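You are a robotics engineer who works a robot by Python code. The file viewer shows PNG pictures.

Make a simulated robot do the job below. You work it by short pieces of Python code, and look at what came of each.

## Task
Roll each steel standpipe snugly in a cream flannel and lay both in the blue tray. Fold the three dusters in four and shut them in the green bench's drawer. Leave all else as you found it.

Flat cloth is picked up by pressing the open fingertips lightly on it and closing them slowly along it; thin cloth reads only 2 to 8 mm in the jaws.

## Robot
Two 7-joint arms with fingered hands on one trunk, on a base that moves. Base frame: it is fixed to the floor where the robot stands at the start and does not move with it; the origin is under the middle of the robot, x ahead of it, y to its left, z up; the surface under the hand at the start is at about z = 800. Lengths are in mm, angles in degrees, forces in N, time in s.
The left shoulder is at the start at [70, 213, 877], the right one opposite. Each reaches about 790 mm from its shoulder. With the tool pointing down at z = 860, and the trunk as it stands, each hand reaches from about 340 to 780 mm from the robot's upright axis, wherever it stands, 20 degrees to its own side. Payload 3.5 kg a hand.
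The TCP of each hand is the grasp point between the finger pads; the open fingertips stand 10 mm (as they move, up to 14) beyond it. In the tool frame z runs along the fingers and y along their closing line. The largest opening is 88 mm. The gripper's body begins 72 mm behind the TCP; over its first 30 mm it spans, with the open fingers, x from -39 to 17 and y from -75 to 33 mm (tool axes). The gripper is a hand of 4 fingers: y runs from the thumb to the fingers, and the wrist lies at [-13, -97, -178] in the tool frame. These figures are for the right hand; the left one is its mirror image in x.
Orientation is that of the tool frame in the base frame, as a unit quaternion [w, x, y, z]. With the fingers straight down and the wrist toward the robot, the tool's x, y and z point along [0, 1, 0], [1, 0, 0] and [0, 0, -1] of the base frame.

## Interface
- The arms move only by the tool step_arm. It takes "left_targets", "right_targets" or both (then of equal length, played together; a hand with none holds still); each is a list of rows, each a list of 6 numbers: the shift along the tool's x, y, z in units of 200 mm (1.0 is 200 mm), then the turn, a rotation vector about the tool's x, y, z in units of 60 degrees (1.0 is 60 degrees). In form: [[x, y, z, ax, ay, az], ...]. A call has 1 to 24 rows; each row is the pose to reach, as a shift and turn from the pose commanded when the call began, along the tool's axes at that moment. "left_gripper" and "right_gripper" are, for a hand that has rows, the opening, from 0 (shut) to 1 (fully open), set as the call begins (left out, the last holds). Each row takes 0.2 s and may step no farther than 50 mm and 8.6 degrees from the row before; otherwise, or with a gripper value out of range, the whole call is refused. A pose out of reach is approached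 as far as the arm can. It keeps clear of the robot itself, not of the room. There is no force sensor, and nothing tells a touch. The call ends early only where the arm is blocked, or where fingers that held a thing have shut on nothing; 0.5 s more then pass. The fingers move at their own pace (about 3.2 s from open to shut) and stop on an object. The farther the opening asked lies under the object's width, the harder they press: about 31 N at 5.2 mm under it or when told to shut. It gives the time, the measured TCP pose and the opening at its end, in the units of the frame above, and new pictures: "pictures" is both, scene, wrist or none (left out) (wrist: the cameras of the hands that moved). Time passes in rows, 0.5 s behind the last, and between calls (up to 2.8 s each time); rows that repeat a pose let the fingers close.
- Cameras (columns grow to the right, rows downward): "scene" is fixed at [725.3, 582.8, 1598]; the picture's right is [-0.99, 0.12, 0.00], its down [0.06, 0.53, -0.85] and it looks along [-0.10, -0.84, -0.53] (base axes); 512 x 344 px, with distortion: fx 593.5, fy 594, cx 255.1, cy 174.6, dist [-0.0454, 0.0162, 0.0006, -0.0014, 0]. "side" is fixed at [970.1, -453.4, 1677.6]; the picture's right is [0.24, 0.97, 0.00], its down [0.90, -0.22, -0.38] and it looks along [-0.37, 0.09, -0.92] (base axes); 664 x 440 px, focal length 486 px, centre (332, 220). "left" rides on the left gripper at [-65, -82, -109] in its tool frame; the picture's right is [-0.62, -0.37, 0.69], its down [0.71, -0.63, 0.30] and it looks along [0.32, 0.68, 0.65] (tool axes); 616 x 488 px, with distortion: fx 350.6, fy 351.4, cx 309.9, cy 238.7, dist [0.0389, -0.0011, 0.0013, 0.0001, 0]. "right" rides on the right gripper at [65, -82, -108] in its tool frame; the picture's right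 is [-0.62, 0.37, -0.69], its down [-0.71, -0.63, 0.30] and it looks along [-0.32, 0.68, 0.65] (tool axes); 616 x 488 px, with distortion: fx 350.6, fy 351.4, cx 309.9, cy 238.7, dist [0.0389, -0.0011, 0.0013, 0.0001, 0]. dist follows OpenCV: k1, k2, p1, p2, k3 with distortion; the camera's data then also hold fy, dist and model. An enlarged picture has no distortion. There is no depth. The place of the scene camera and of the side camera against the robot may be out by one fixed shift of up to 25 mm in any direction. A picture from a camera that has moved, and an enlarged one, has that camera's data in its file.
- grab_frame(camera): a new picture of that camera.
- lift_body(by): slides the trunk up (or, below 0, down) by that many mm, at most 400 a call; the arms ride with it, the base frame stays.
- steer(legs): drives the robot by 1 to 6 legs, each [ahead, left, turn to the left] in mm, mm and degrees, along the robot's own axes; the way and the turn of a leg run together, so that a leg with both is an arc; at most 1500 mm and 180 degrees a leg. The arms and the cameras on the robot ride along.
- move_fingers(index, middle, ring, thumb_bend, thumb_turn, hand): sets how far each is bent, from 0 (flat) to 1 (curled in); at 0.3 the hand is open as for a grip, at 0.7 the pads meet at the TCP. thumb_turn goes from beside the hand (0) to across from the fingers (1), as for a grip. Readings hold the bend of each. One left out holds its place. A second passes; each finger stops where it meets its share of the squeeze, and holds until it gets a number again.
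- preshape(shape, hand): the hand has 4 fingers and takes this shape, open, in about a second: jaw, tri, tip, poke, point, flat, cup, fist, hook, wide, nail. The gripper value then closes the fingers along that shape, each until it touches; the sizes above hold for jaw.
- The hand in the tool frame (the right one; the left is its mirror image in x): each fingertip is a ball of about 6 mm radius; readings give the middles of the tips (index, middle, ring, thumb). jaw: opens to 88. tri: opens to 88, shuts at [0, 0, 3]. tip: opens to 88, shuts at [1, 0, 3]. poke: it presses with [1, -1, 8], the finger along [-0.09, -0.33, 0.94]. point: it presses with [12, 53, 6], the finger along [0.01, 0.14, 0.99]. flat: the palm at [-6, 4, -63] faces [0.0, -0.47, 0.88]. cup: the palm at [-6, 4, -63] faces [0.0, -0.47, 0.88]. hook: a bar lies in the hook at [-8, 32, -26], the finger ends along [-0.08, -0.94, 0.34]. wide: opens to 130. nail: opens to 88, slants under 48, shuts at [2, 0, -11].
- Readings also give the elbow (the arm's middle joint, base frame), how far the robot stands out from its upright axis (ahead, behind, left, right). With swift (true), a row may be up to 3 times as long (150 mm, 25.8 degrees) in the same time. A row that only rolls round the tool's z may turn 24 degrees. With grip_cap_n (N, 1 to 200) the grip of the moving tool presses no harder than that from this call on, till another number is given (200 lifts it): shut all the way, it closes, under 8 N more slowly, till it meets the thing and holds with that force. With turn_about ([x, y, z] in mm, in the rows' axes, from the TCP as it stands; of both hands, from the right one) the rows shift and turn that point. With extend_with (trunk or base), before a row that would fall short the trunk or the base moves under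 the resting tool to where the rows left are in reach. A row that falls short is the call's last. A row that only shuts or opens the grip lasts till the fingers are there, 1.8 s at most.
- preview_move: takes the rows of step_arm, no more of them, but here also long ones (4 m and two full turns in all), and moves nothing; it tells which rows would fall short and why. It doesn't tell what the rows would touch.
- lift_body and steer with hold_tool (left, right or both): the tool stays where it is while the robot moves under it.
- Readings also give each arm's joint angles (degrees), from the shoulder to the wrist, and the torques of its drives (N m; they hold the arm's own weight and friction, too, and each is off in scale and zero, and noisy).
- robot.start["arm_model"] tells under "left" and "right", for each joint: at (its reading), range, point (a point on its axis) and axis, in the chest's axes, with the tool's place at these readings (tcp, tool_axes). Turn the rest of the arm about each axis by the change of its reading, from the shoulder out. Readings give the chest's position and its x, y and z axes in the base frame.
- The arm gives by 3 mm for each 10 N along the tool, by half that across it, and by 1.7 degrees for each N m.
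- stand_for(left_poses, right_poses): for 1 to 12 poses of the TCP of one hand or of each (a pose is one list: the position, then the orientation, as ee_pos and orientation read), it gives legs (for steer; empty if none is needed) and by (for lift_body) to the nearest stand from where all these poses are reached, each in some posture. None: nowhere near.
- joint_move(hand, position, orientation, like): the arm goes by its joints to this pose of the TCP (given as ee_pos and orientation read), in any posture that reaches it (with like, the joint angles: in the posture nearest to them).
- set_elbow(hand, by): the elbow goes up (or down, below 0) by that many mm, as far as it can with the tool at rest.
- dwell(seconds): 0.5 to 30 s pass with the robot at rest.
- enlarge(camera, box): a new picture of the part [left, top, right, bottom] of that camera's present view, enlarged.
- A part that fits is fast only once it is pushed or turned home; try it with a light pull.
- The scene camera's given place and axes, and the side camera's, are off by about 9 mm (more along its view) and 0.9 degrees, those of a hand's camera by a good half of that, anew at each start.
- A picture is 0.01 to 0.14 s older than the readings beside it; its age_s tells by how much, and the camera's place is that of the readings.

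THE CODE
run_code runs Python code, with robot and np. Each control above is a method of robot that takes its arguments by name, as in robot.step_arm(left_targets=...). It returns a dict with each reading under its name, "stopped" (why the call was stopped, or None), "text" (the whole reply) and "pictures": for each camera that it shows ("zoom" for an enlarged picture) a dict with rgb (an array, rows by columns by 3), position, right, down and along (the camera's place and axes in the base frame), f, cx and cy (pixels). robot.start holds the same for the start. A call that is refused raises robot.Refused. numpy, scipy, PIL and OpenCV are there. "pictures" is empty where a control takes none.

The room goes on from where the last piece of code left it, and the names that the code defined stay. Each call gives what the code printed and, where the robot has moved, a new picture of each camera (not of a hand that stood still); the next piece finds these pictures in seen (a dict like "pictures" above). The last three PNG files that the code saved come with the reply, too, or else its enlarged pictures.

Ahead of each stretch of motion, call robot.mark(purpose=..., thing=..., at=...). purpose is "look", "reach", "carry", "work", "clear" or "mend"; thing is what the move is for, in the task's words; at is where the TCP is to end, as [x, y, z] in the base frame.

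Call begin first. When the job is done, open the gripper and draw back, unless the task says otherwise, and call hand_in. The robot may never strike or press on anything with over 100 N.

Request:
begin()

```text
The code runs in /workdir/runs/start0.
time: 0.0
left_ee_pos: [432.1, -78.2, 1006.5]
left_orientation: [0.001, 0.704, 0.71, 0.001]
left_width: 87.6
left_shape: jaw
left_bend: [0.3, 0.3, 0.3, 0.3, 0.97]
left_fingertips: [[-4.9, 49.2, 1.7], [8.8, 50.1, 3.0], [22.4, 50.0, -0.2], [-0.1, -49.6, 1.3]]
left_joint angles: [162.9, -14.2, 64.9, 63.2, 76.4, -46.0, -14.5]
left_joint torques: [7.14, 11.35, 0.33, -5.55, -0.27, 0.54, 0.05]
left_elbow: [164.1, 114.9, 1140.0]
right_ee_pos: [318.4, -461.0, 985.6]
right_orientation: [0.001, 0.705, 0.709, 0.001]
right_width: 87.6
right_shape: jaw
right_bend: [0.3, 0.3, 0.3, 0.3, 0.97]
right_fingertips: [[4.4, 48.5, 1.9], [-9.3, 49.7, 3.3], [-22.9, 50.0, 0.7], [0.4, -49.3, 0.9]]
right_joint angles: [169.8, 0.9, -84.6, 92.5, -81.6, -42.3, -4.8]
right_joint torques: [3.61, -5.74, -0.89, -5.15, -0.08, 0.48, 0.04]
right_elbow: [125.1, -245.9, 1165.8]
trunk travel left (down, up): [-440.0, 400.0]
robot x, y, heading: [1.8, 0.5, 0.0]
stands out: [490.0, 260.0, 280.0, 510.0]
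chest position: [1.6, -1.5, 876.6]
chest axes: [[1.0, 0.0, -0.0017], [0.0, 1.0, 0.0017], [0.0017, -0.0017, 1.0]]
at 0 s; pictures: scene, right, left, side
```

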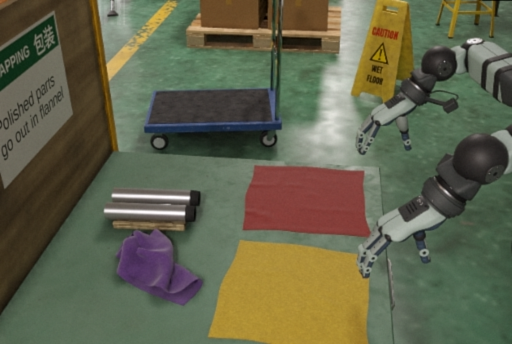

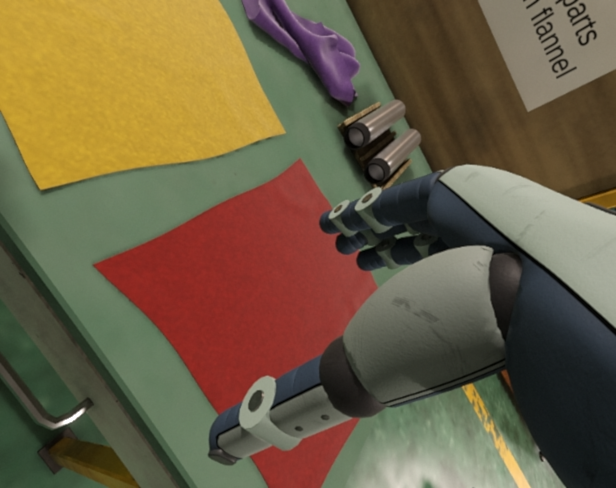

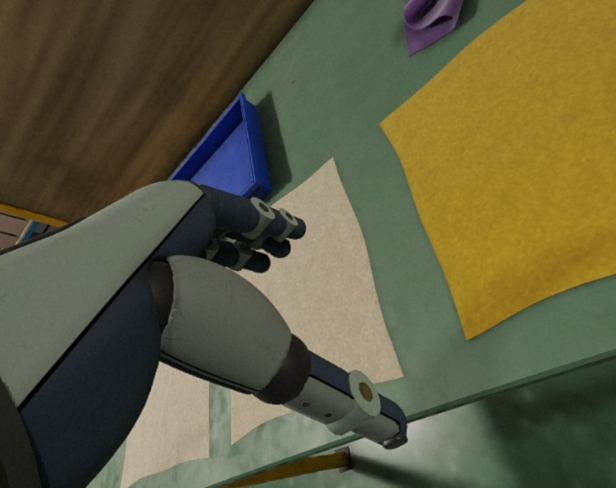

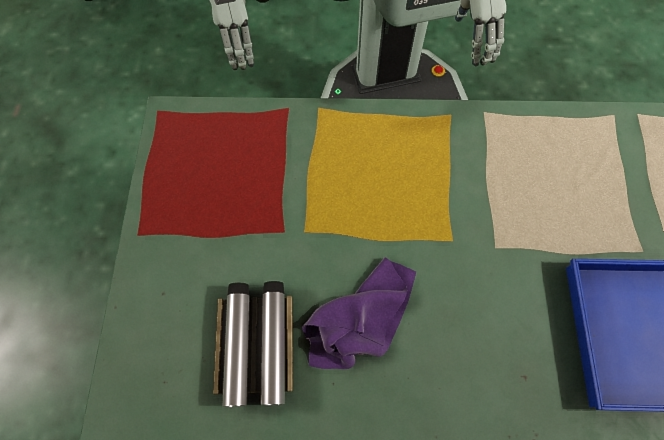

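```python
import json, os
print(robot.start.keys())
for k,v in robot.start.items():
    if k not in ('pictures','text'): print(k, v)
for k,p in robot.start['pictures'].items():
    print(k, {a:(b if a!='rgb' else b.shape) for a,b in p.items()})
print(os.getcwd(), os.listdir('.'))
print([m for m in dir(robot) if not m.startswith('_')])
```

```text
dict_keys(['stopped', 'text', 'time', 'left_ee_pos', 'left_orientation', 'left_width', 'left_shape', 'left_bend', 'left_fingertips', 'left_joint angles', 'left_joint torques', 'left_elbow', 'right_ee_pos', 'right_orientation', 'right_width', 'right_shape', 'right_bend', 'right_fingertips', 'right_joint angles', 'right_joint torques', 'right_elbow', 'trunk travel left (down, up)', 'robot x, y, heading', 'stands out', 'chest position', 'chest axes', 'pictures', 'arm_model'])
stopped None
time 0.0
left_ee_pos [432.1, -78.2, 1006.5]
left_orientation [0.001, 0.704, 0.71, 0.001]
left_width 87.6
left_shape jaw
left_bend [0.3, 0.3, 0.3, 0.3, 0.97]
left_fingertips [[-4.9, 49.2, 1.7], [8.8, 50.1, 3.0], [22.4, 50.0, -0.2], [-0.1, -49.6, 1.3]]
left_joint angles [162.9, -14.2, 64.9, 63.2, 76.4, -46.0, -14.5]
left_joint torques [7.14, 11.35, 0.33, -5.55, -0.27, 0.54, 0.05]
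left_elbow [164.1, 114.9, 1140.0]
right_ee_pos [318.4, -461.0, 985.6]
right_orientation [0.001, 0.705, 0.709, 0.001]
right_width 87.6
right_shape jaw
right_bend [0.3, 0.3, 0.3, 0.3, 0.97]
right_fingertips [[4.4, 48.5, 1.9], [-9.3, 49.7, 3.3], [-22.9, 50.0, 0.7], [0.4, -49.3, 0.9]]
right_joint angles [169.8, 0.9, -84.6, 92.5, -81.6, -42.3, -4.8]
right_joint torques [3.61, -5.74, -0.89, -5.15, -0.08, 0.48, 0.04]
right_elbow [125.1, -245.9, 1165.8]
trunk travel left (down, up) [-440.0, 400.0]
robot x, y, heading [1.8, 0.5, 0.0]
stands out [490.0, 260.0, 280.0, 510.0]
chest position [1.6, -1.5, 876.6]
chest axes [[1.0, 0.0, -0.0017], [0.0, 1.0, 0.0017], [0.0017, -0.0017, 1.0]]
arm_model {'left': {'at': [162.94, -14.21, 64.89, 63.18, 76.38, -45.98, -14.51], 'range': [[-66.0, 170.0], [-23.0, 147.0], [-147.0, 147.0], [2.0, 144.0], [-84.0, 84.0], [-115.0, 115.0], [-172.0, 172.0]], 'point': [[68.5, 146.9, 0.0], [68.5, 214.4, -0.1], [93.5, 192.8, 82.0], [161.8, 117.0, 264.0], [260.3, -75.9, 318.8], [330.7, -62.2, 309.2], [364.0, -62.1, 265.5]], 'axis': [[0.0, -1.0, 0.0017], [-0.9565, 0.0005, 0.2917], [-0.2828, 0.2439, -0.9277], [0.8965, 0.4111, -0.1652], [0.0985, 0.1787, 0.979], [0.2086, -0.9656, 0.1553], [-0.6053, -0.0028, 0.796]], 'slides': [False, False, False, False, False, False, False], 'tcp': [428.5, -74.6, 131.9], 'tool_axes': [[-0.0094, 0.9999, -0.0037], [0.9999, 0.0095, 0.0044], [0.0044, -0.0036, -1.0]]}, 'right': {'at': [169.83, 0.91, -84.56, 92.49, -81.58, -42.29, -4.76], 'range': [[-66.0, 170.0], [-23.0, 147.0], [-147.0, 147.0], [2.0, 144.0], [-84.0, 84.0], [-115.0, 115.0], [-172.0, 172.0]], 'point': [[68.5, -143.9, 0.5], [68.5, -211.4, 0.6], [83.9, -212.6, 87.8], [122.7, -244.4, 290.3], [146.2, -466.3, 302.5], [217.2, -470.0, 289.3], [250.6, -470.0, 245.6]], 'axis':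 [[0.0, -1.0, 0.0017], [0.9846, -0.0003, -0.1749], [0.1749, -0.0142, 0.9845], [0.9804, 0.0945, -0.1728], [-0.1787, 0.0574, -0.9822], [-0.0615, -0.997, -0.047], [0.6062, 0.0002, -0.7953]], 'slides': [False, False, False, False, False, False, False], 'tcp': [315.0, -457.6, 112.0], 'tool_axes': [[-0.0046, 1.0, -0.0033], [1.0, 0.0046, 0.0054], [0.0055, -0.0033, -1.0]]}}
scene {'position': array([ 725.3,  582.8, 1598. ]), 'right': array([-0.9931,  0.1176,  0.    ]), 'down': array([ 0.0622,  0.5257, -0.8484]), 'along': array([-0.0998, -0.8425, -0.5294]), 'f': 593.5, 'cx': 255.1, 'cy': 174.6, 'fy': 594.0, 'dist': array([-0.0454,  0.0162,  0.0006, -0.0014,  0.    ]), 'model': 'radial', 'age_s': 0.031, 'rgb': (344, 512, 3)}
right {'position': array([ 235. , -395.1, 1094.7]), 'right': array([ 0.3697, -0.6184,  0.6935]), 'down': array([-0.626 , -0.7174, -0.3059]), 'along': array([ 0.6866, -0.3209, -0.6523]), 'f': 350.6, 'cx': 309.9, 'cy': 238.7, 'fy': 351.4, 'dist': array([ 0.0389, -0.0011,  0.0013,  0.0001,  0.    ]), 'model': 'radial', 'age_s': 0.03, 'rgb': (488, 616, 3)}
left {'position': array([ 350.8, -144. , 1114.7]), 'right': array([-0.3615, -0.6238, -0.693 ]), 'down': array([-0.6366,  0.7082, -0.3053]), 'along': array([ 0.6812,  0.3308, -0.6531]), 'f': 350.6, 'cx': 309.9, 'cy': 238.7, 'fy': 351.4, 'dist': array([ 0.0389, -0.0011,  0.0013,  0.0001,  0.    ]), 'model': 'radial', 'age_s': 0.029, 'rgb': (488, 616, 3)}
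side {'position': array([ 970.1, -453.4, 1677.6]), 'right': array([0.2404, 0.9707, 0.    ]), 'down': array([ 0.8976, -0.2223, -0.3807]), 'along': array([-0.3695,  0.0915, -0.9247]), 'f': 485.5, 'cx': 332.0, 'cy': 220.0, 'age_s': 0.016, 'rgb': (440, 664, 3)}
/workdir/runs/start0 ['now.json', '.link', '.new', '.mark', '.shown', 'printed.txt', 'pics']
['Refused', 'start']
at 0 s; pictures: none, as the robot has not moved
```

```python
import cv2
from PIL import Image
from scipy.spatial.transform import Rotation as Rot
np.set_printoptions(precision=1, suppress=True, linewidth=160)
def ray(p,u,v):
    K=np.array([[p['f'],0,p['cx']],[0,p.get('fy',p['f']),p['cy']],[0,0,1.]])
    if 'dist' in p and p['dist'] is not None:
        xy=cv2.undistortPoints(np.array([[[u,v]]],float),K,np.array(p['dist'],float))[0,0]
    else: xy=np.array([(u-p['cx'])/p['f'],(v-p['cy'])/p.get('fy',p['f'])])
    d=xy[0]*np.array(p['right'])+xy[1]*np.array(p['down'])+np.array(p['along'])
    return np.array(p['position'],float), d/np.linalg.norm(d)
def onz(p,u,v,z=800):
    o,d=ray(p,u,v); return o+d*(z-o[2])/d[2]
def proj(p,P):
    P=np.atleast_2d(np.array(P,float))-np.array(p['position'])
    c=np.stack([P@np.array(p['right']),P@np.array(p['down']),P@np.array(p['along'])],1)
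    x=c[:,0]/c[:,2]; y=c[:,1]/c[:,2]
    if 'dist' in p and p['dist'] is not None:
        k1,k2,p1,p2,k3=p['dist']; r2=x*x+y*y; s=1+k1*r2+k2*r2*r2+k3*r2**3
        x,y=x*s+2*p1*x*y+p2*(r2+2*x*x), y*s+p1*(r2+2*y*y)+2*p2*x*y
    return np.stack([p['f']*x+p['cx'],p.get('fy',p['f'])*y+p['cy']],1)
def tri(obs):
    A=np.zeros((3,3));b=np.zeros(3);rs=[]
    for p,u,v in obs:
        o,d=ray(p,u,v);M=np.eye(3)-np.outer(d,d);A+=M;b+=M@o;rs.append((o,M))
    X=np.linalg.solve(A,b); return X,[round(float(np.linalg.norm(M@(X-o))),1) for o,M in rs]
def save(p,name,s=1):
    im=Image.fromarray(p['rgb'] if isinstance(p,dict) else p)
    if s!=1: im=im.resize((int(im.width*s),int(im.height*s)),Image.LANCZOS)
    im.save(name)
S0=robot.start['pictures']
save(S0['side'],'a.png',2); save(S0['scene'],'b.png',2.5)
r=robot.enlarge(camera='side',box=[190,240,430,420]); print(r['text']); z=r['pictures']['zoom']; print(z['rgb'].shape); save(z,'c.png')
```

```text
2.44 times; it has an f, cx and cy of its own
(440, 664, 3)
at 0 s; pictures: a.png, b.png, c.png
```

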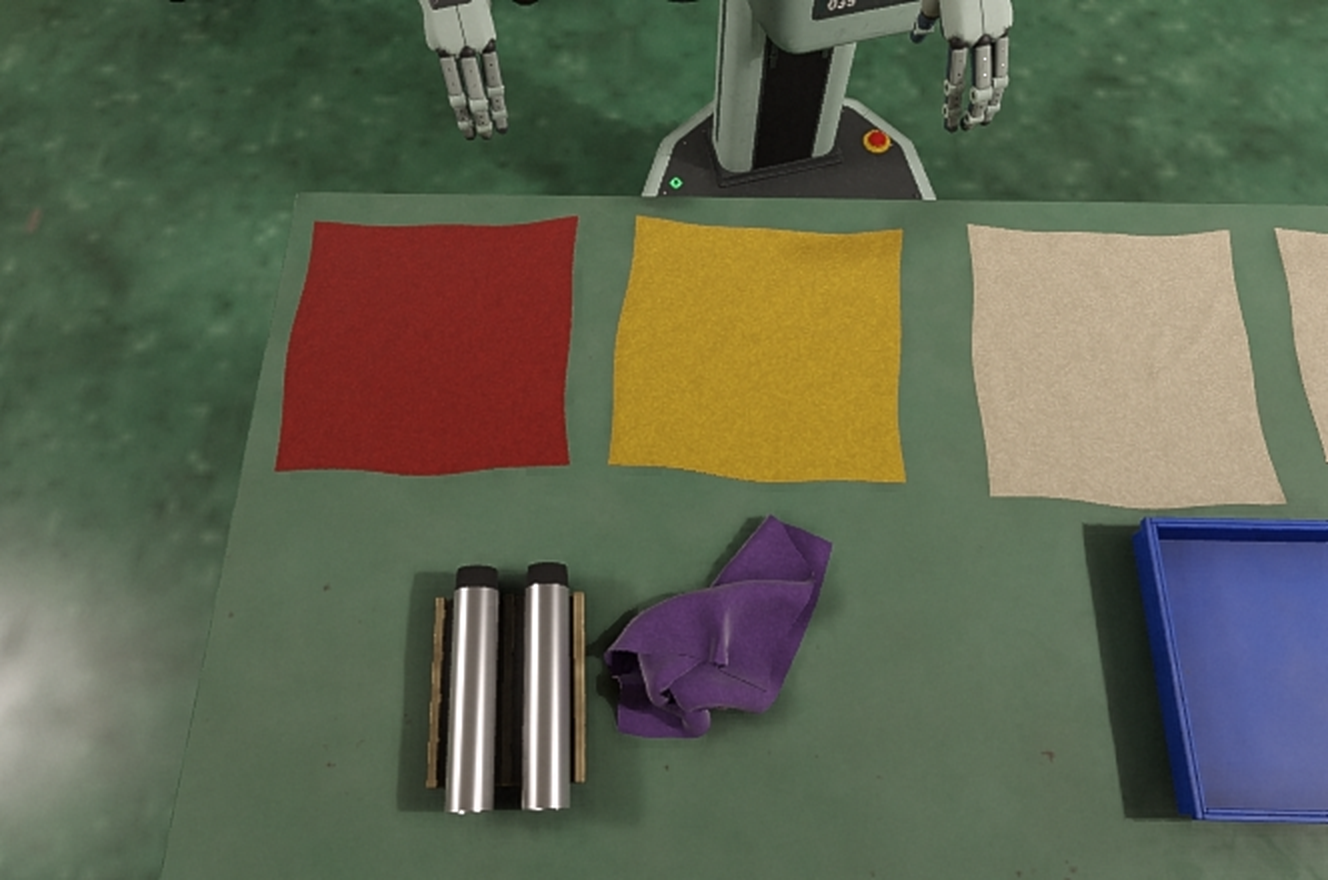

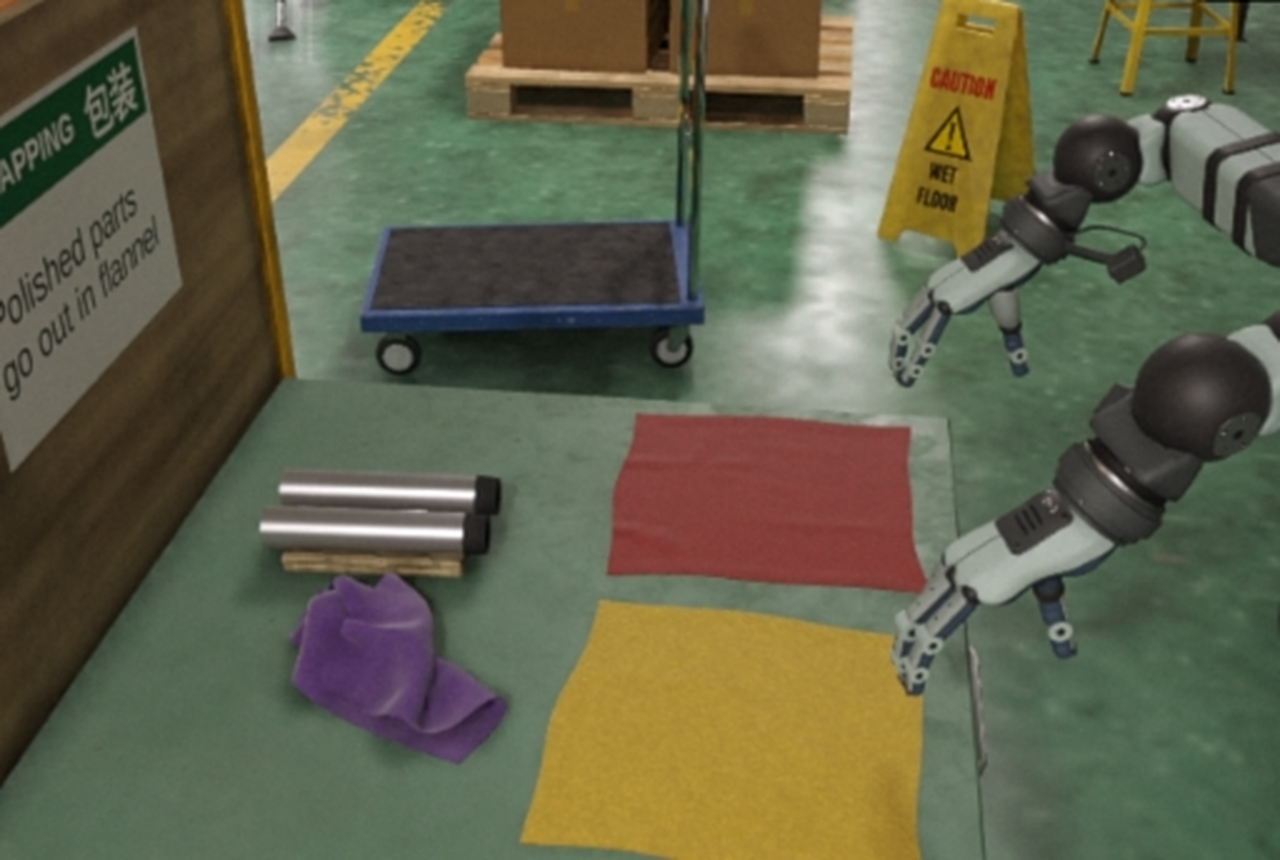

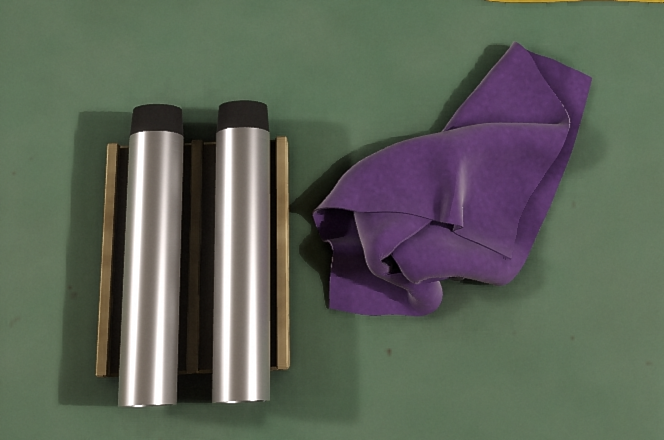

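```python
sd=S0['side'];sc=S0['scene'];L=S0['left'];R=S0['right']
pts={'red':[(314,222),(578,216),(569,464),(275,470)],'yel':[(636,216),(903,229),(906,483),(608,464)],'cr1':[(968,225),(1229,231),(1286,502),(990,496)],'cr2':[(1276,228)],'edge':[(297,193),(1328,206),(163,878)],'tray':[(1145,518),(1195,820)],'purple':[(770,515),(832,544),(768,712),(618,735),(604,660)]}
for k,v in pts.items():
    print(k,[onz(sd,(u+.5)/2-.5,(w+.5)/2-.5) for u,w in v])
print('scene red',[onz(sc,(u+.5)/2.5-.5,(w+.5)/2.5-.5) for u,w in [(909,427),(925,590),(608,574),(636,414)]])
print('scene yel',[onz(sc,(u+.5)/2.5-.5,(w+.5)/2.5-.5) for u,w in [(600,601),(521,842)]])
print('R red',[onz(R,u,w) for u,w in [(94,265),(301,158)]],'yel',[onz(R,u,w) for u,w in [(40,190),(286,133)]])
print('L yel',[onz(L,u,w) for u,w in [(468,340),(380,124)]],'cr1',[onz(L,u,w) for u,w in [(403,377),(333,157),(232,445)]],'cr2',[onz(L,u,w) for u,w in [(209,457),(122,488)]])
h=lambda u,w:((u+.5)/2-.5,(w+.5)/2-.5)
print(tri([(sd,*h(906,483)),(L,380,124),(sc,521/2.5,842/2.5)]))
print(tri([(sd,*h(608,464)),(R,286,133),(sc,600/2.5,601/2.5)]))
print(tri([(sd,*h(578,216)),(R,94,265),(sc,925/2.5,590/2.5)]))
save(R,'a.png',2);save(L,'b.png',2)
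r=robot.enlarge(camera='scene',box=[340,220,460,344]); save(r['pictures']['zoom'],'c.png')
```

```text
red [array([ 281.6, -671.9,  800. ]), array([ 342.4, -394.2,  800. ]), array([ 621.1, -462.2,  800. ]), array([ 558.9, -738.9,  800. ])]
yel [array([ 357.4, -333.4,  800. ]), array([442.6, -59. , 800. ]), array([ 718. , -152.1,  800. ]), array([ 630.1, -425.5,  800. ])]
cr1 [array([454.6,  10.6, 800. ]), array([529.1, 279.7, 800. ]), array([823.2, 192.9, 800. ]), array([749.8, -78.6, 800. ])]
cr2 [array([537.7, 330.4, 800. ])]
edge [array([ 239.2, -685.9,  800. ]), array([525.4, 398.6, 800. ]), array([ 898.7, -861.7,  800. ])]
tray [array([805.7,  55.8, 800. ]), array([1062.2,  -16.1,  800. ])]
purple [array([ 717.5, -287.9,  800. ]), array([ 758.9, -239.5,  800. ]), array([ 891. , -340.4,  800. ]), array([ 878.3, -472.3,  800. ]), array([ 812.4, -470.1,  800. ])]
scene red [array([ 295.9, -674.2,  800. ]), array([ 355.7, -407.5,  800. ]), array([ 628.5, -463.4,  800. ]), array([ 572.1, -732.9,  800. ])]
scene yel [array([ 639.2, -426. ,  800. ]), array([ 721.1, -159.5,  800. ])]
R red [array([ 347. , -394.6,  800. ]), array([ 638.4, -464.2,  800. ])] yel [array([ 363.3, -331.9,  800. ]), array([ 646.9, -425.9,  800. ])]
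L yel [array([452.5, -67.7, 800. ]), array([ 722.1, -154.7,  800. ])] cr1 [array([462.3,   2. , 800. ]), array([754.4, -81.2, 800. ]), array([533.2, 262.8, 800. ])] cr2 [array([544.3, 315.1, 800. ]), array([621. , 571.6, 800. ])]
(array([ 719.5, -154.3,  803.7]), [1.0, 1.2, 1.3])
(array([ 636.4, -424.4,  805.1]), [4.2, 2.1, 4.5])
(array([ 350.5, -396.1,  806. ]), [3.4, 5.6, 8.1])
at 0 s; pictures: a.png, b.png, c.png
```

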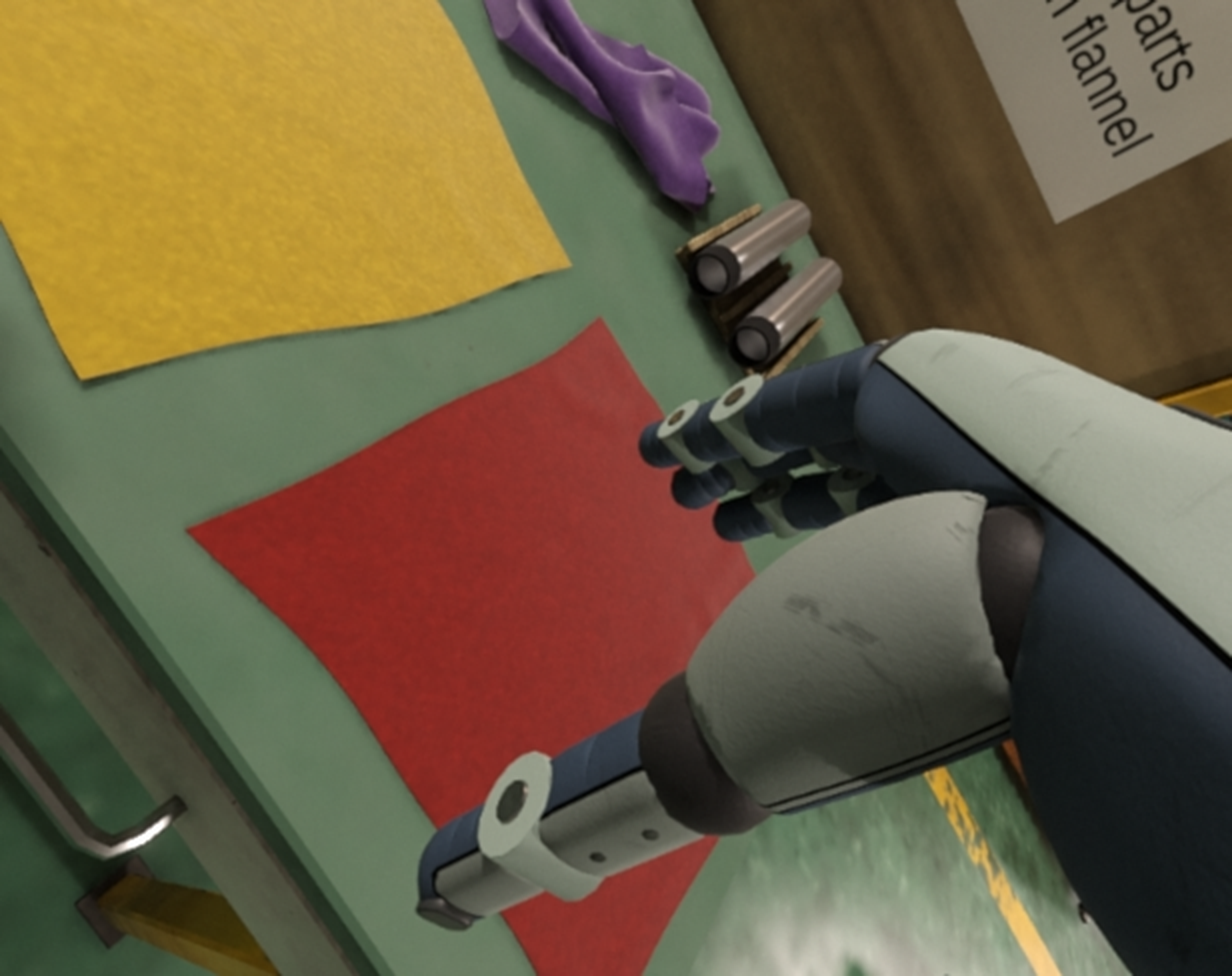

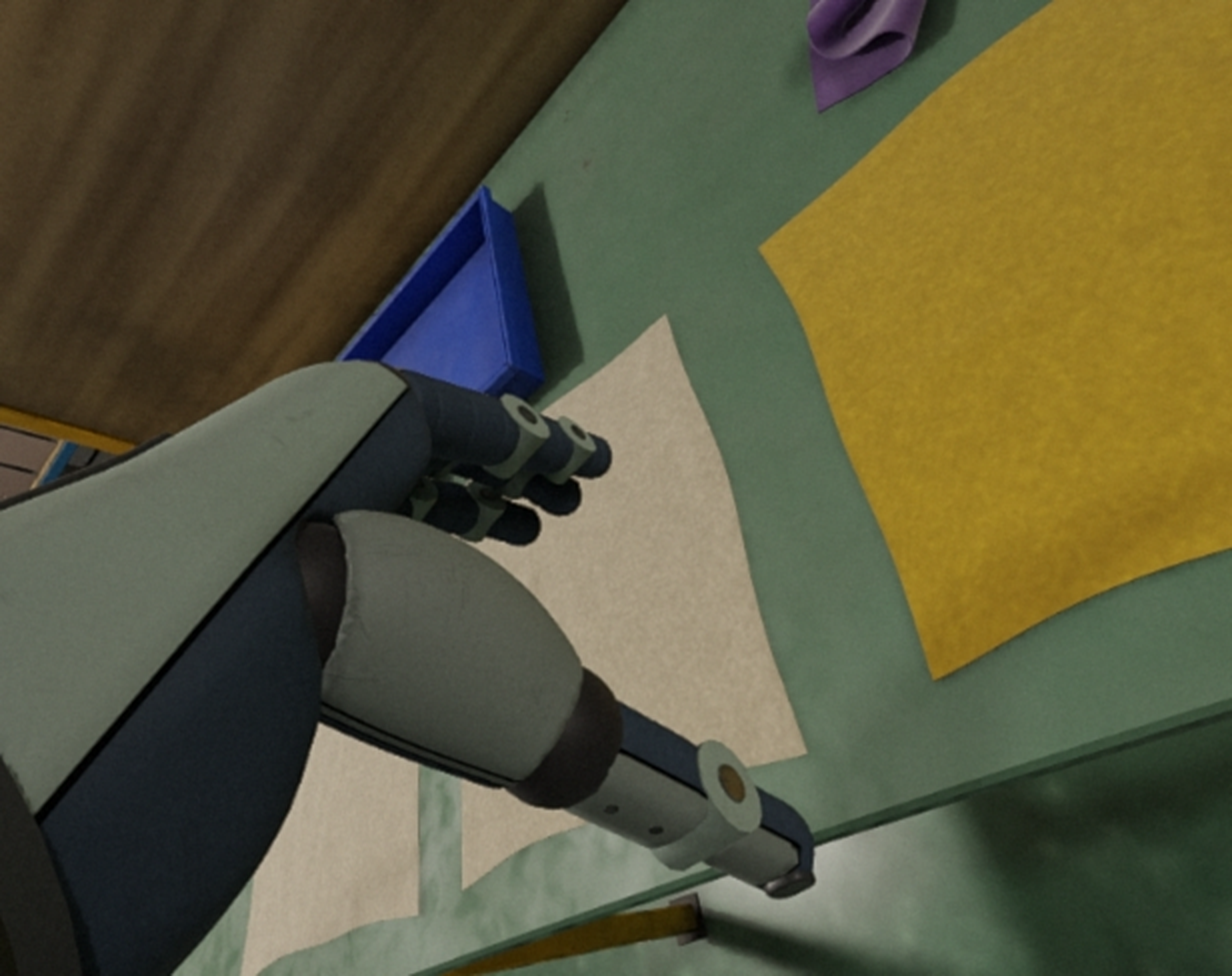

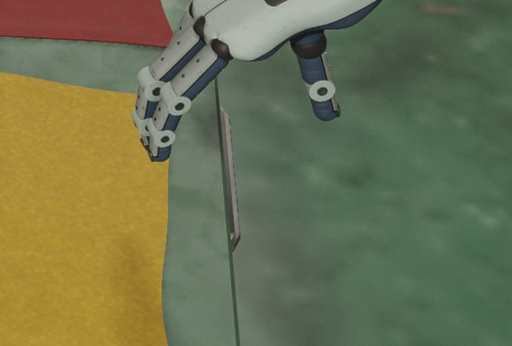

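```python
TH=np.radians(-14.8)
RB=np.array([[np.cos(TH),-np.sin(TH),0],[np.sin(TH),np.cos(TH),0],[0,0,1]])  # bench->base
def B(p): return np.array(p,float)@RB      # base->bench
def W(p): return np.array(p,float)@RB.T    # bench->base
for k,v in pts.items():
    print(k,[B(onz(sd,*h(u,w),802)) [:2] for u,w in v])
print('cr2',[B(onz(L,u,w,802)) for u,w in [(209,457),(122,488)]])
zp=robot.enlarge(camera='side',box=[200,270,310,415])['pictures']['zoom']; save(zp,'a.png',2)
zs=robot.enlarge(camera='scene',box=[90,170,220,250])['pictures']['zoom']; save(zs,'b.png',2)
zr=robot.enlarge(camera='right',box=[320,80,450,200])['pictures']['zoom']; save(zr,'c.png',2)
```

```text
red [array([ 445.3, -576.8]), array([ 433.1, -293.4]), array([ 719.3, -288. ]), array([ 729.9, -570.8])]
yel [array([ 432.2, -230.9]), array([444.4,  55.5]), array([733.8,  35.8]), array([ 718.7, -250.3])]
cr1 [array([438.2, 125.7]), array([441.5, 404.2]), array([747.4, 395.4]), array([745.7, 114.8])]
cr2 [array([436.9, 455.3])]
edge [array([ 408., -601.]), array([407.6, 518. ]), array([1088.9, -602.6])]
tray [array([765.4, 258.7]), array([1031.1,  254.8])]
purple [array([767.9, -95.3]), array([795.4, -38.1]), array([ 948.7, -101.7]), array([ 970. , -232.2]), array([ 905.9, -246.8])]
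cr2 [array([445.3, 440.5, 802. ]), array([453.9, 706.4, 802. ])]
at 0 s; pictures: a.png, b.png, c.png
```

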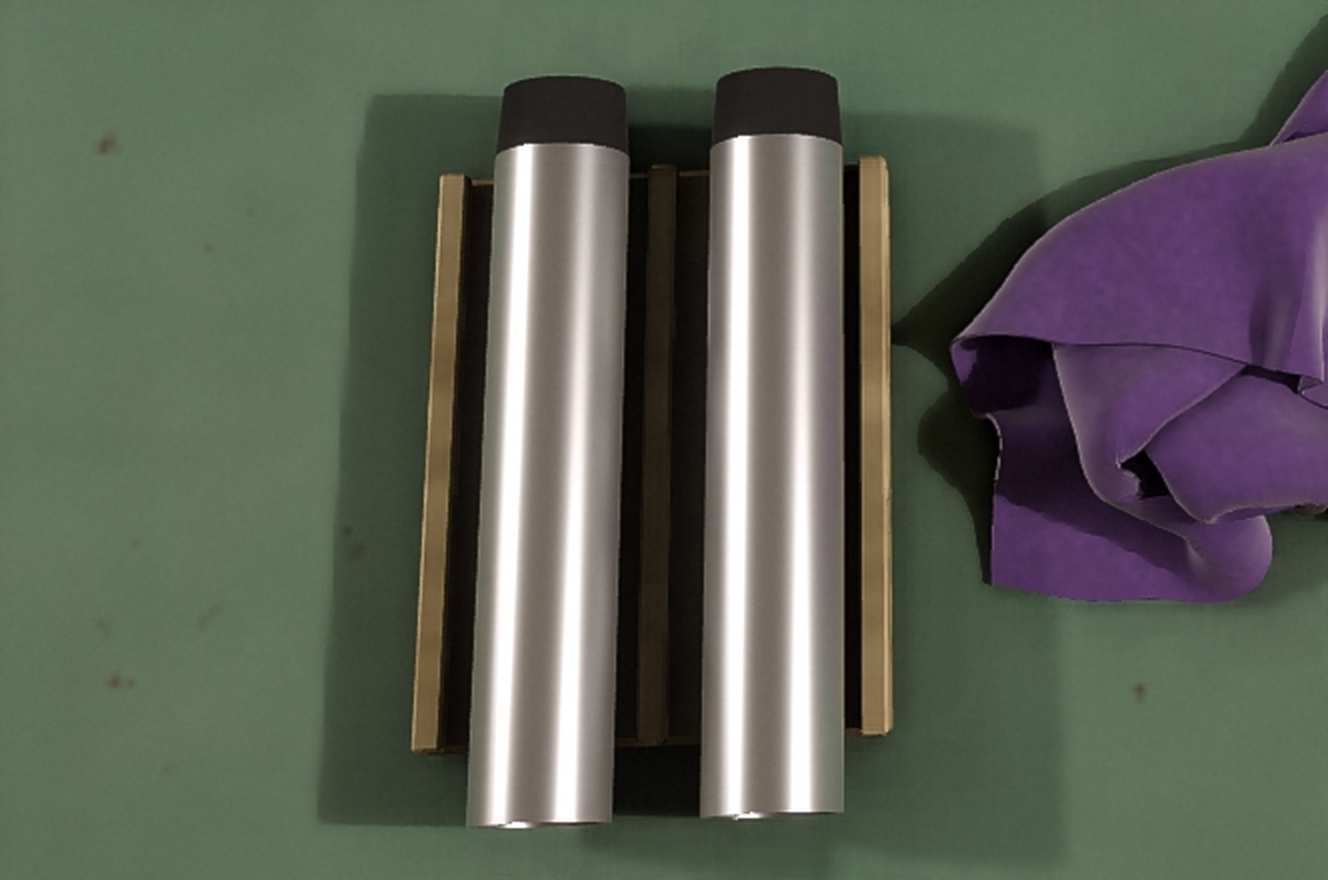

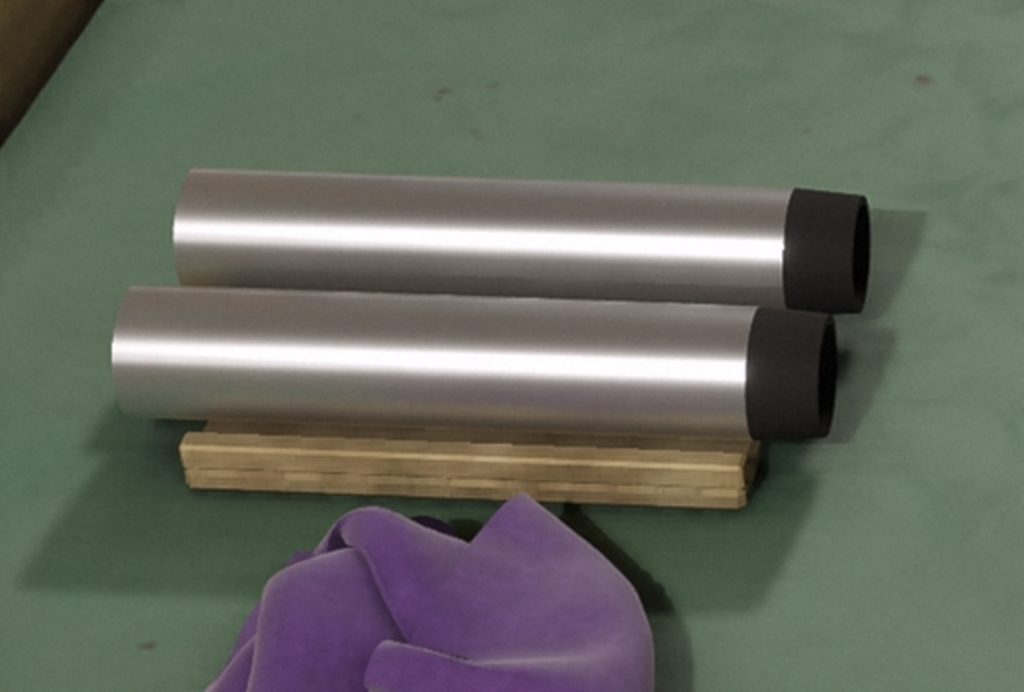

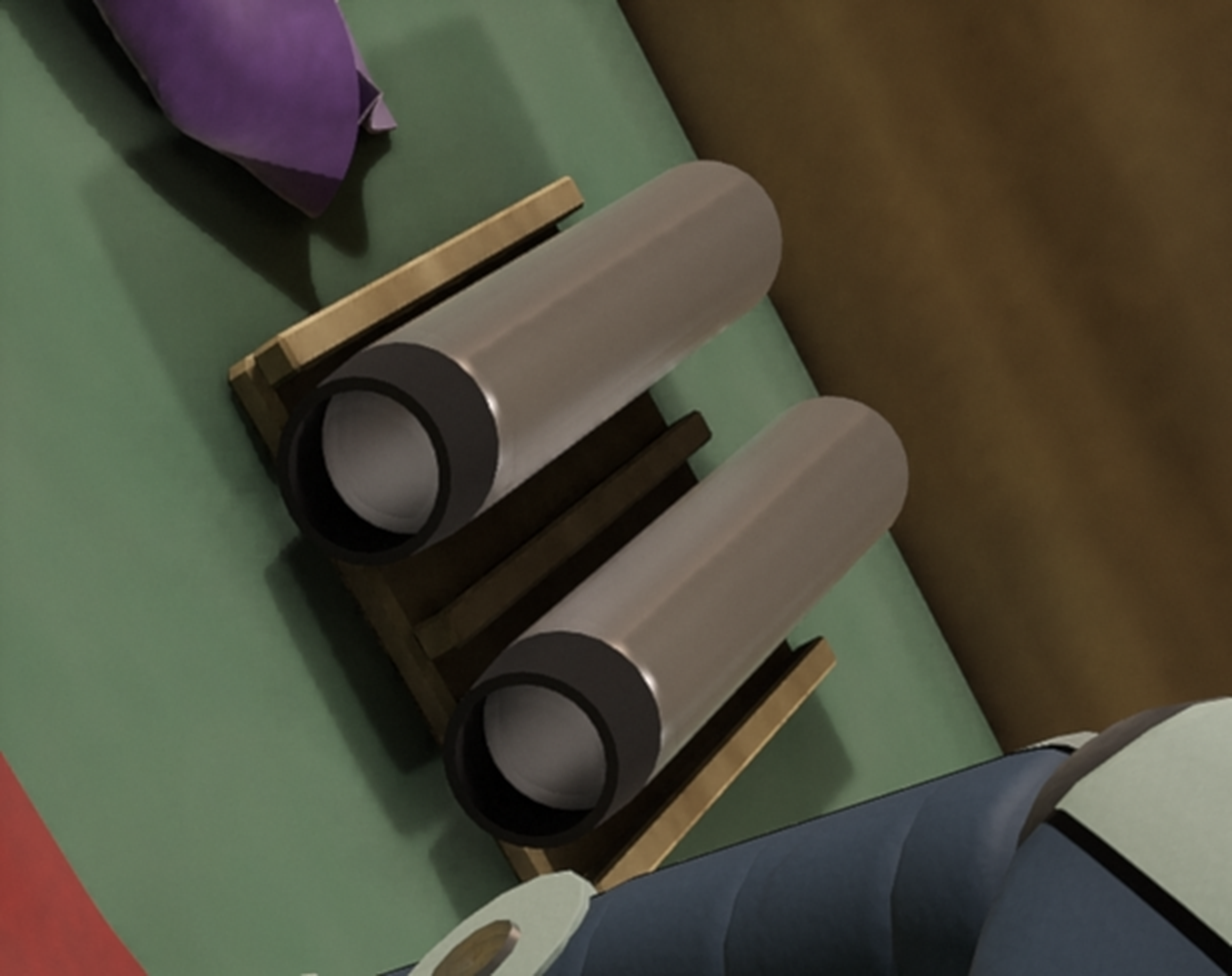

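```python
def Rq(q): return Rot.from_quat([q[1],q[2],q[3],q[0]]).as_matrix()
ST=dict(robot.start)
def tips(st,hand):
    return np.array(st[hand+'_ee_pos'])+np.array(st[hand+'_fingertips'])@Rq(st[hand+'_orientation']).T
def zoom(cam,box):
    return robot.enlarge(camera=cam,box=[int(round(b)) for b in box])['pictures']['zoom']
def zoom_at(cam,p,P,half=30):
    u,v=proj(p,P)[0]; H,Wd=p['rgb'].shape[:2]
    a=Wd/H
    b=[max(0,u-half*a),max(0,v-half),min(Wd,u+half*a),min(H,v+half)]
    return zoom(cam,b)
def draw(p,Ps,col=(255,0,0),r=3,img=None):
    im=p['rgb'].copy() if img is None else img
    for u,v in proj(p,Ps):
        if abs(u)<5000 and abs(v)<5000: cv2.circle(im,(int(round(u)),int(round(v))),r,col,1)
    return im
Z={}
for cam in('side','scene'):
    for hd in('right','left'):
        T=tips(ST,hd); Z[cam,hd]=zoom_at(cam,S0[cam],T[:3].mean(0) if cam=='side' else T[[1,3]].mean(0),36 if cam=='side' else 34)
        print(cam,hd,proj(Z[cam,hd],T).round(0).tolist())
save(np.hstack([draw(Z['side',hd],tips(ST,hd)) for hd in('right','left')]),'a.png')
save(np.hstack([draw(Z['scene',hd],tips(ST,hd)) for hd in('right','left')]),'b.png')
save(np.hstack([draw(S0[hd],tips(ST,hd)) for hd in('right','left')]),'c.png')
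for hd in('right','left'): print(hd,proj(S0[hd],tips(ST,hd)).round(0).tolist())
```

```text
side right [[377.0, 211.0], [333.0, 227.0], [285.0, 231.0], [305.0, -38.0]]
side left [[284.0, 227.0], [330.0, 223.0], [378.0, 206.0], [181.0, -37.0]]
scene right [[150.0, 187.0], [138.0, 174.0], [129.0, 154.0], [372.0, 167.0]]
scene left [[90.0, 165.0], [100.0, 198.0], [114.0, 220.0], [407.0, 148.0]]
right [[329.0, 230.0], [343.0, 248.0], [361.0, 263.0], [239.0, 421.0]]
left [[292.0, 227.0], [277.0, 245.0], [258.0, 261.0], [384.0, 423.0]]
at 0 s; pictures: a.png, b.png, c.png
```

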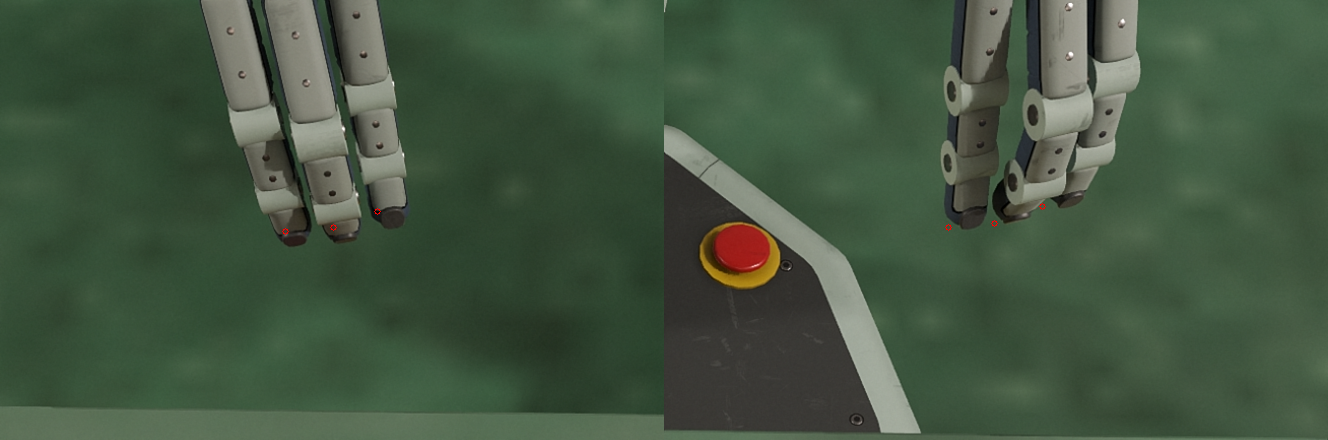

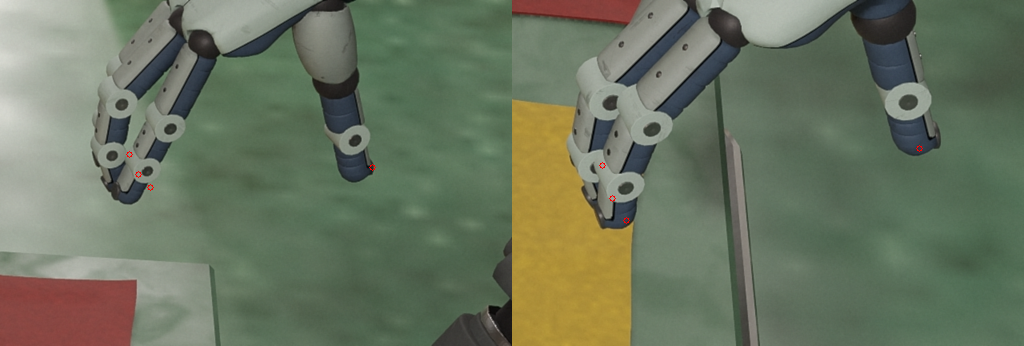

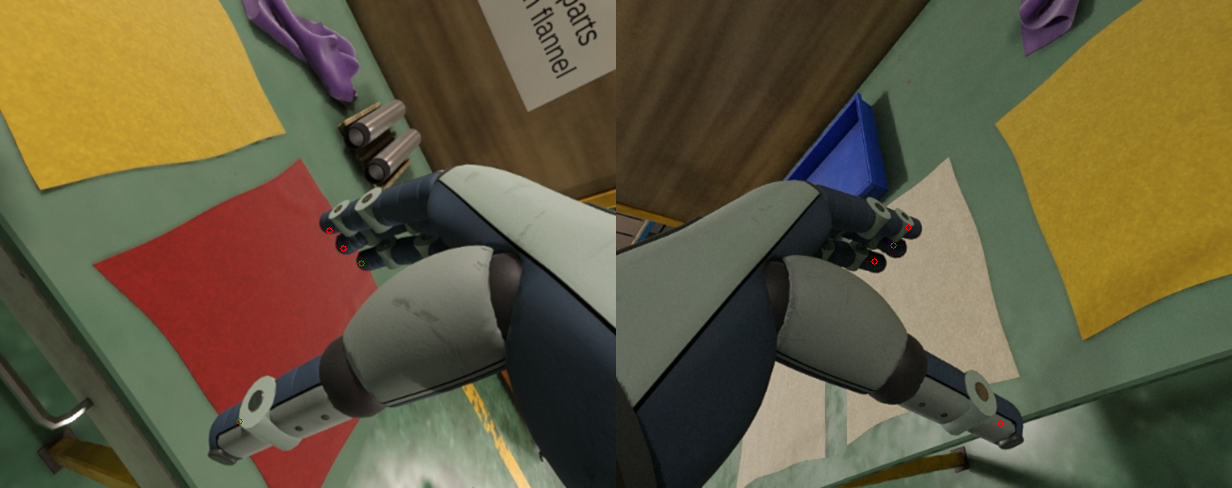

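```python
def cmask(rgb,name):
    hsv=cv2.cvtColor(cv2.GaussianBlur(rgb,(3,3),0),cv2.COLOR_RGB2HSV).astype(int);H,S,V=hsv[...,0],hsv[...,1],hsv[...,2]
    r,g,b=[rgb[...,i].astype(int) for i in range(3)]
    if name=='red': m=((H<8)|(H>170))&(S>90)&(V>35)
    elif name=='yel': m=(H>14)&(H<30)&(S>140)&(V>70)
    elif name=='cr': m=(H>5)&(H<28)&(S<110)&(S>20)&(V>105)
    elif name=='pur': m=(H>125)&(H<165)&(S>45)
    elif name=='blue': m=(H>105)&(H<124)&(S>90)
    m=cv2.morphologyEx(m.astype(np.uint8),cv2.MORPH_OPEN,np.ones((3,3),np.uint8))
    return m
def corner(cam,p,name,c,ctr,half=22):
    z=zoom_at(cam,p,c,half); m=cmask(z['rgb'],name)
    n,lab,st_,_=cv2.connectedComponentsWithStats(m); k=1+np.argmax(st_[1:,4]); ys,xs=np.nonzero(lab==k)
    a,b=proj(z,[c,np.array(c)+(np.array(ctr)-np.array(c))*0.1]); d=(a-b)/np.linalg.norm(a-b)
    s=xs*d[0]+ys*d[1]; i=np.argsort(-s)[:3]
    return z,xs[i].mean()+d[0]*1.5,ys[i].mean()+d[1]*1.5
C0={k:[onz(sd,*h(u,w),802) for u,w in pts[k]] for k in('red','yel','cr1')}
vis={'side':[('red',0),('red',1),('red',2),('red',3),('yel',0),('yel',1),('yel',2),('yel',3),('cr1',0),('cr1',1),('cr1',2),('cr1',3)],
'scene':[('red',0),('red',1),('red',2),('red',3),('yel',2),('yel',3)],
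'right':[('red',1),('red',2),('yel',0),('yel',3)],'left':[('yel',1),('yel',2),('cr1',0),('cr1',1),('cr1',3)]}
OBS=[];tiles=[]
for cam,l in vis.items():
    for k,i in l:
        z,u,v=corner(cam,S0[cam],k[:2] if k=='cr1' else k,C0[k][i],np.mean(C0[k],0),14 if cam in('side','scene') else 22)
        OBS.append((cam,z,f'{k}{i}',u,v)); im=z['rgb'].copy(); cv2.circle(im,(int(u),int(v)),8,(0,255,255),2); tiles.append(cv2.resize(im,(220,150)))
while len(tiles)%6: tiles.append(tiles[0]*0)
save(np.vstack([np.hstack(tiles[i:i+6]) for i in range(0,len(tiles),6)]),'a.png')
zt={hd:zoom_at(hd,S0[hd],tips(ST,hd)[1],50) for hd in('right','left')}
zth={hd:zoom_at(hd,S0[hd],tips(ST,hd)[3],55) for hd in('right','left')}
save(np.hstack([draw(zt[hd],tips(ST,hd)) for hd in zt]),'b.png');save(np.hstack([draw(zth[hd],tips(ST,hd)) for hd in zt]),'c.png')
```

```text
at 0 s; pictures: a.png, b.png, c.png
```

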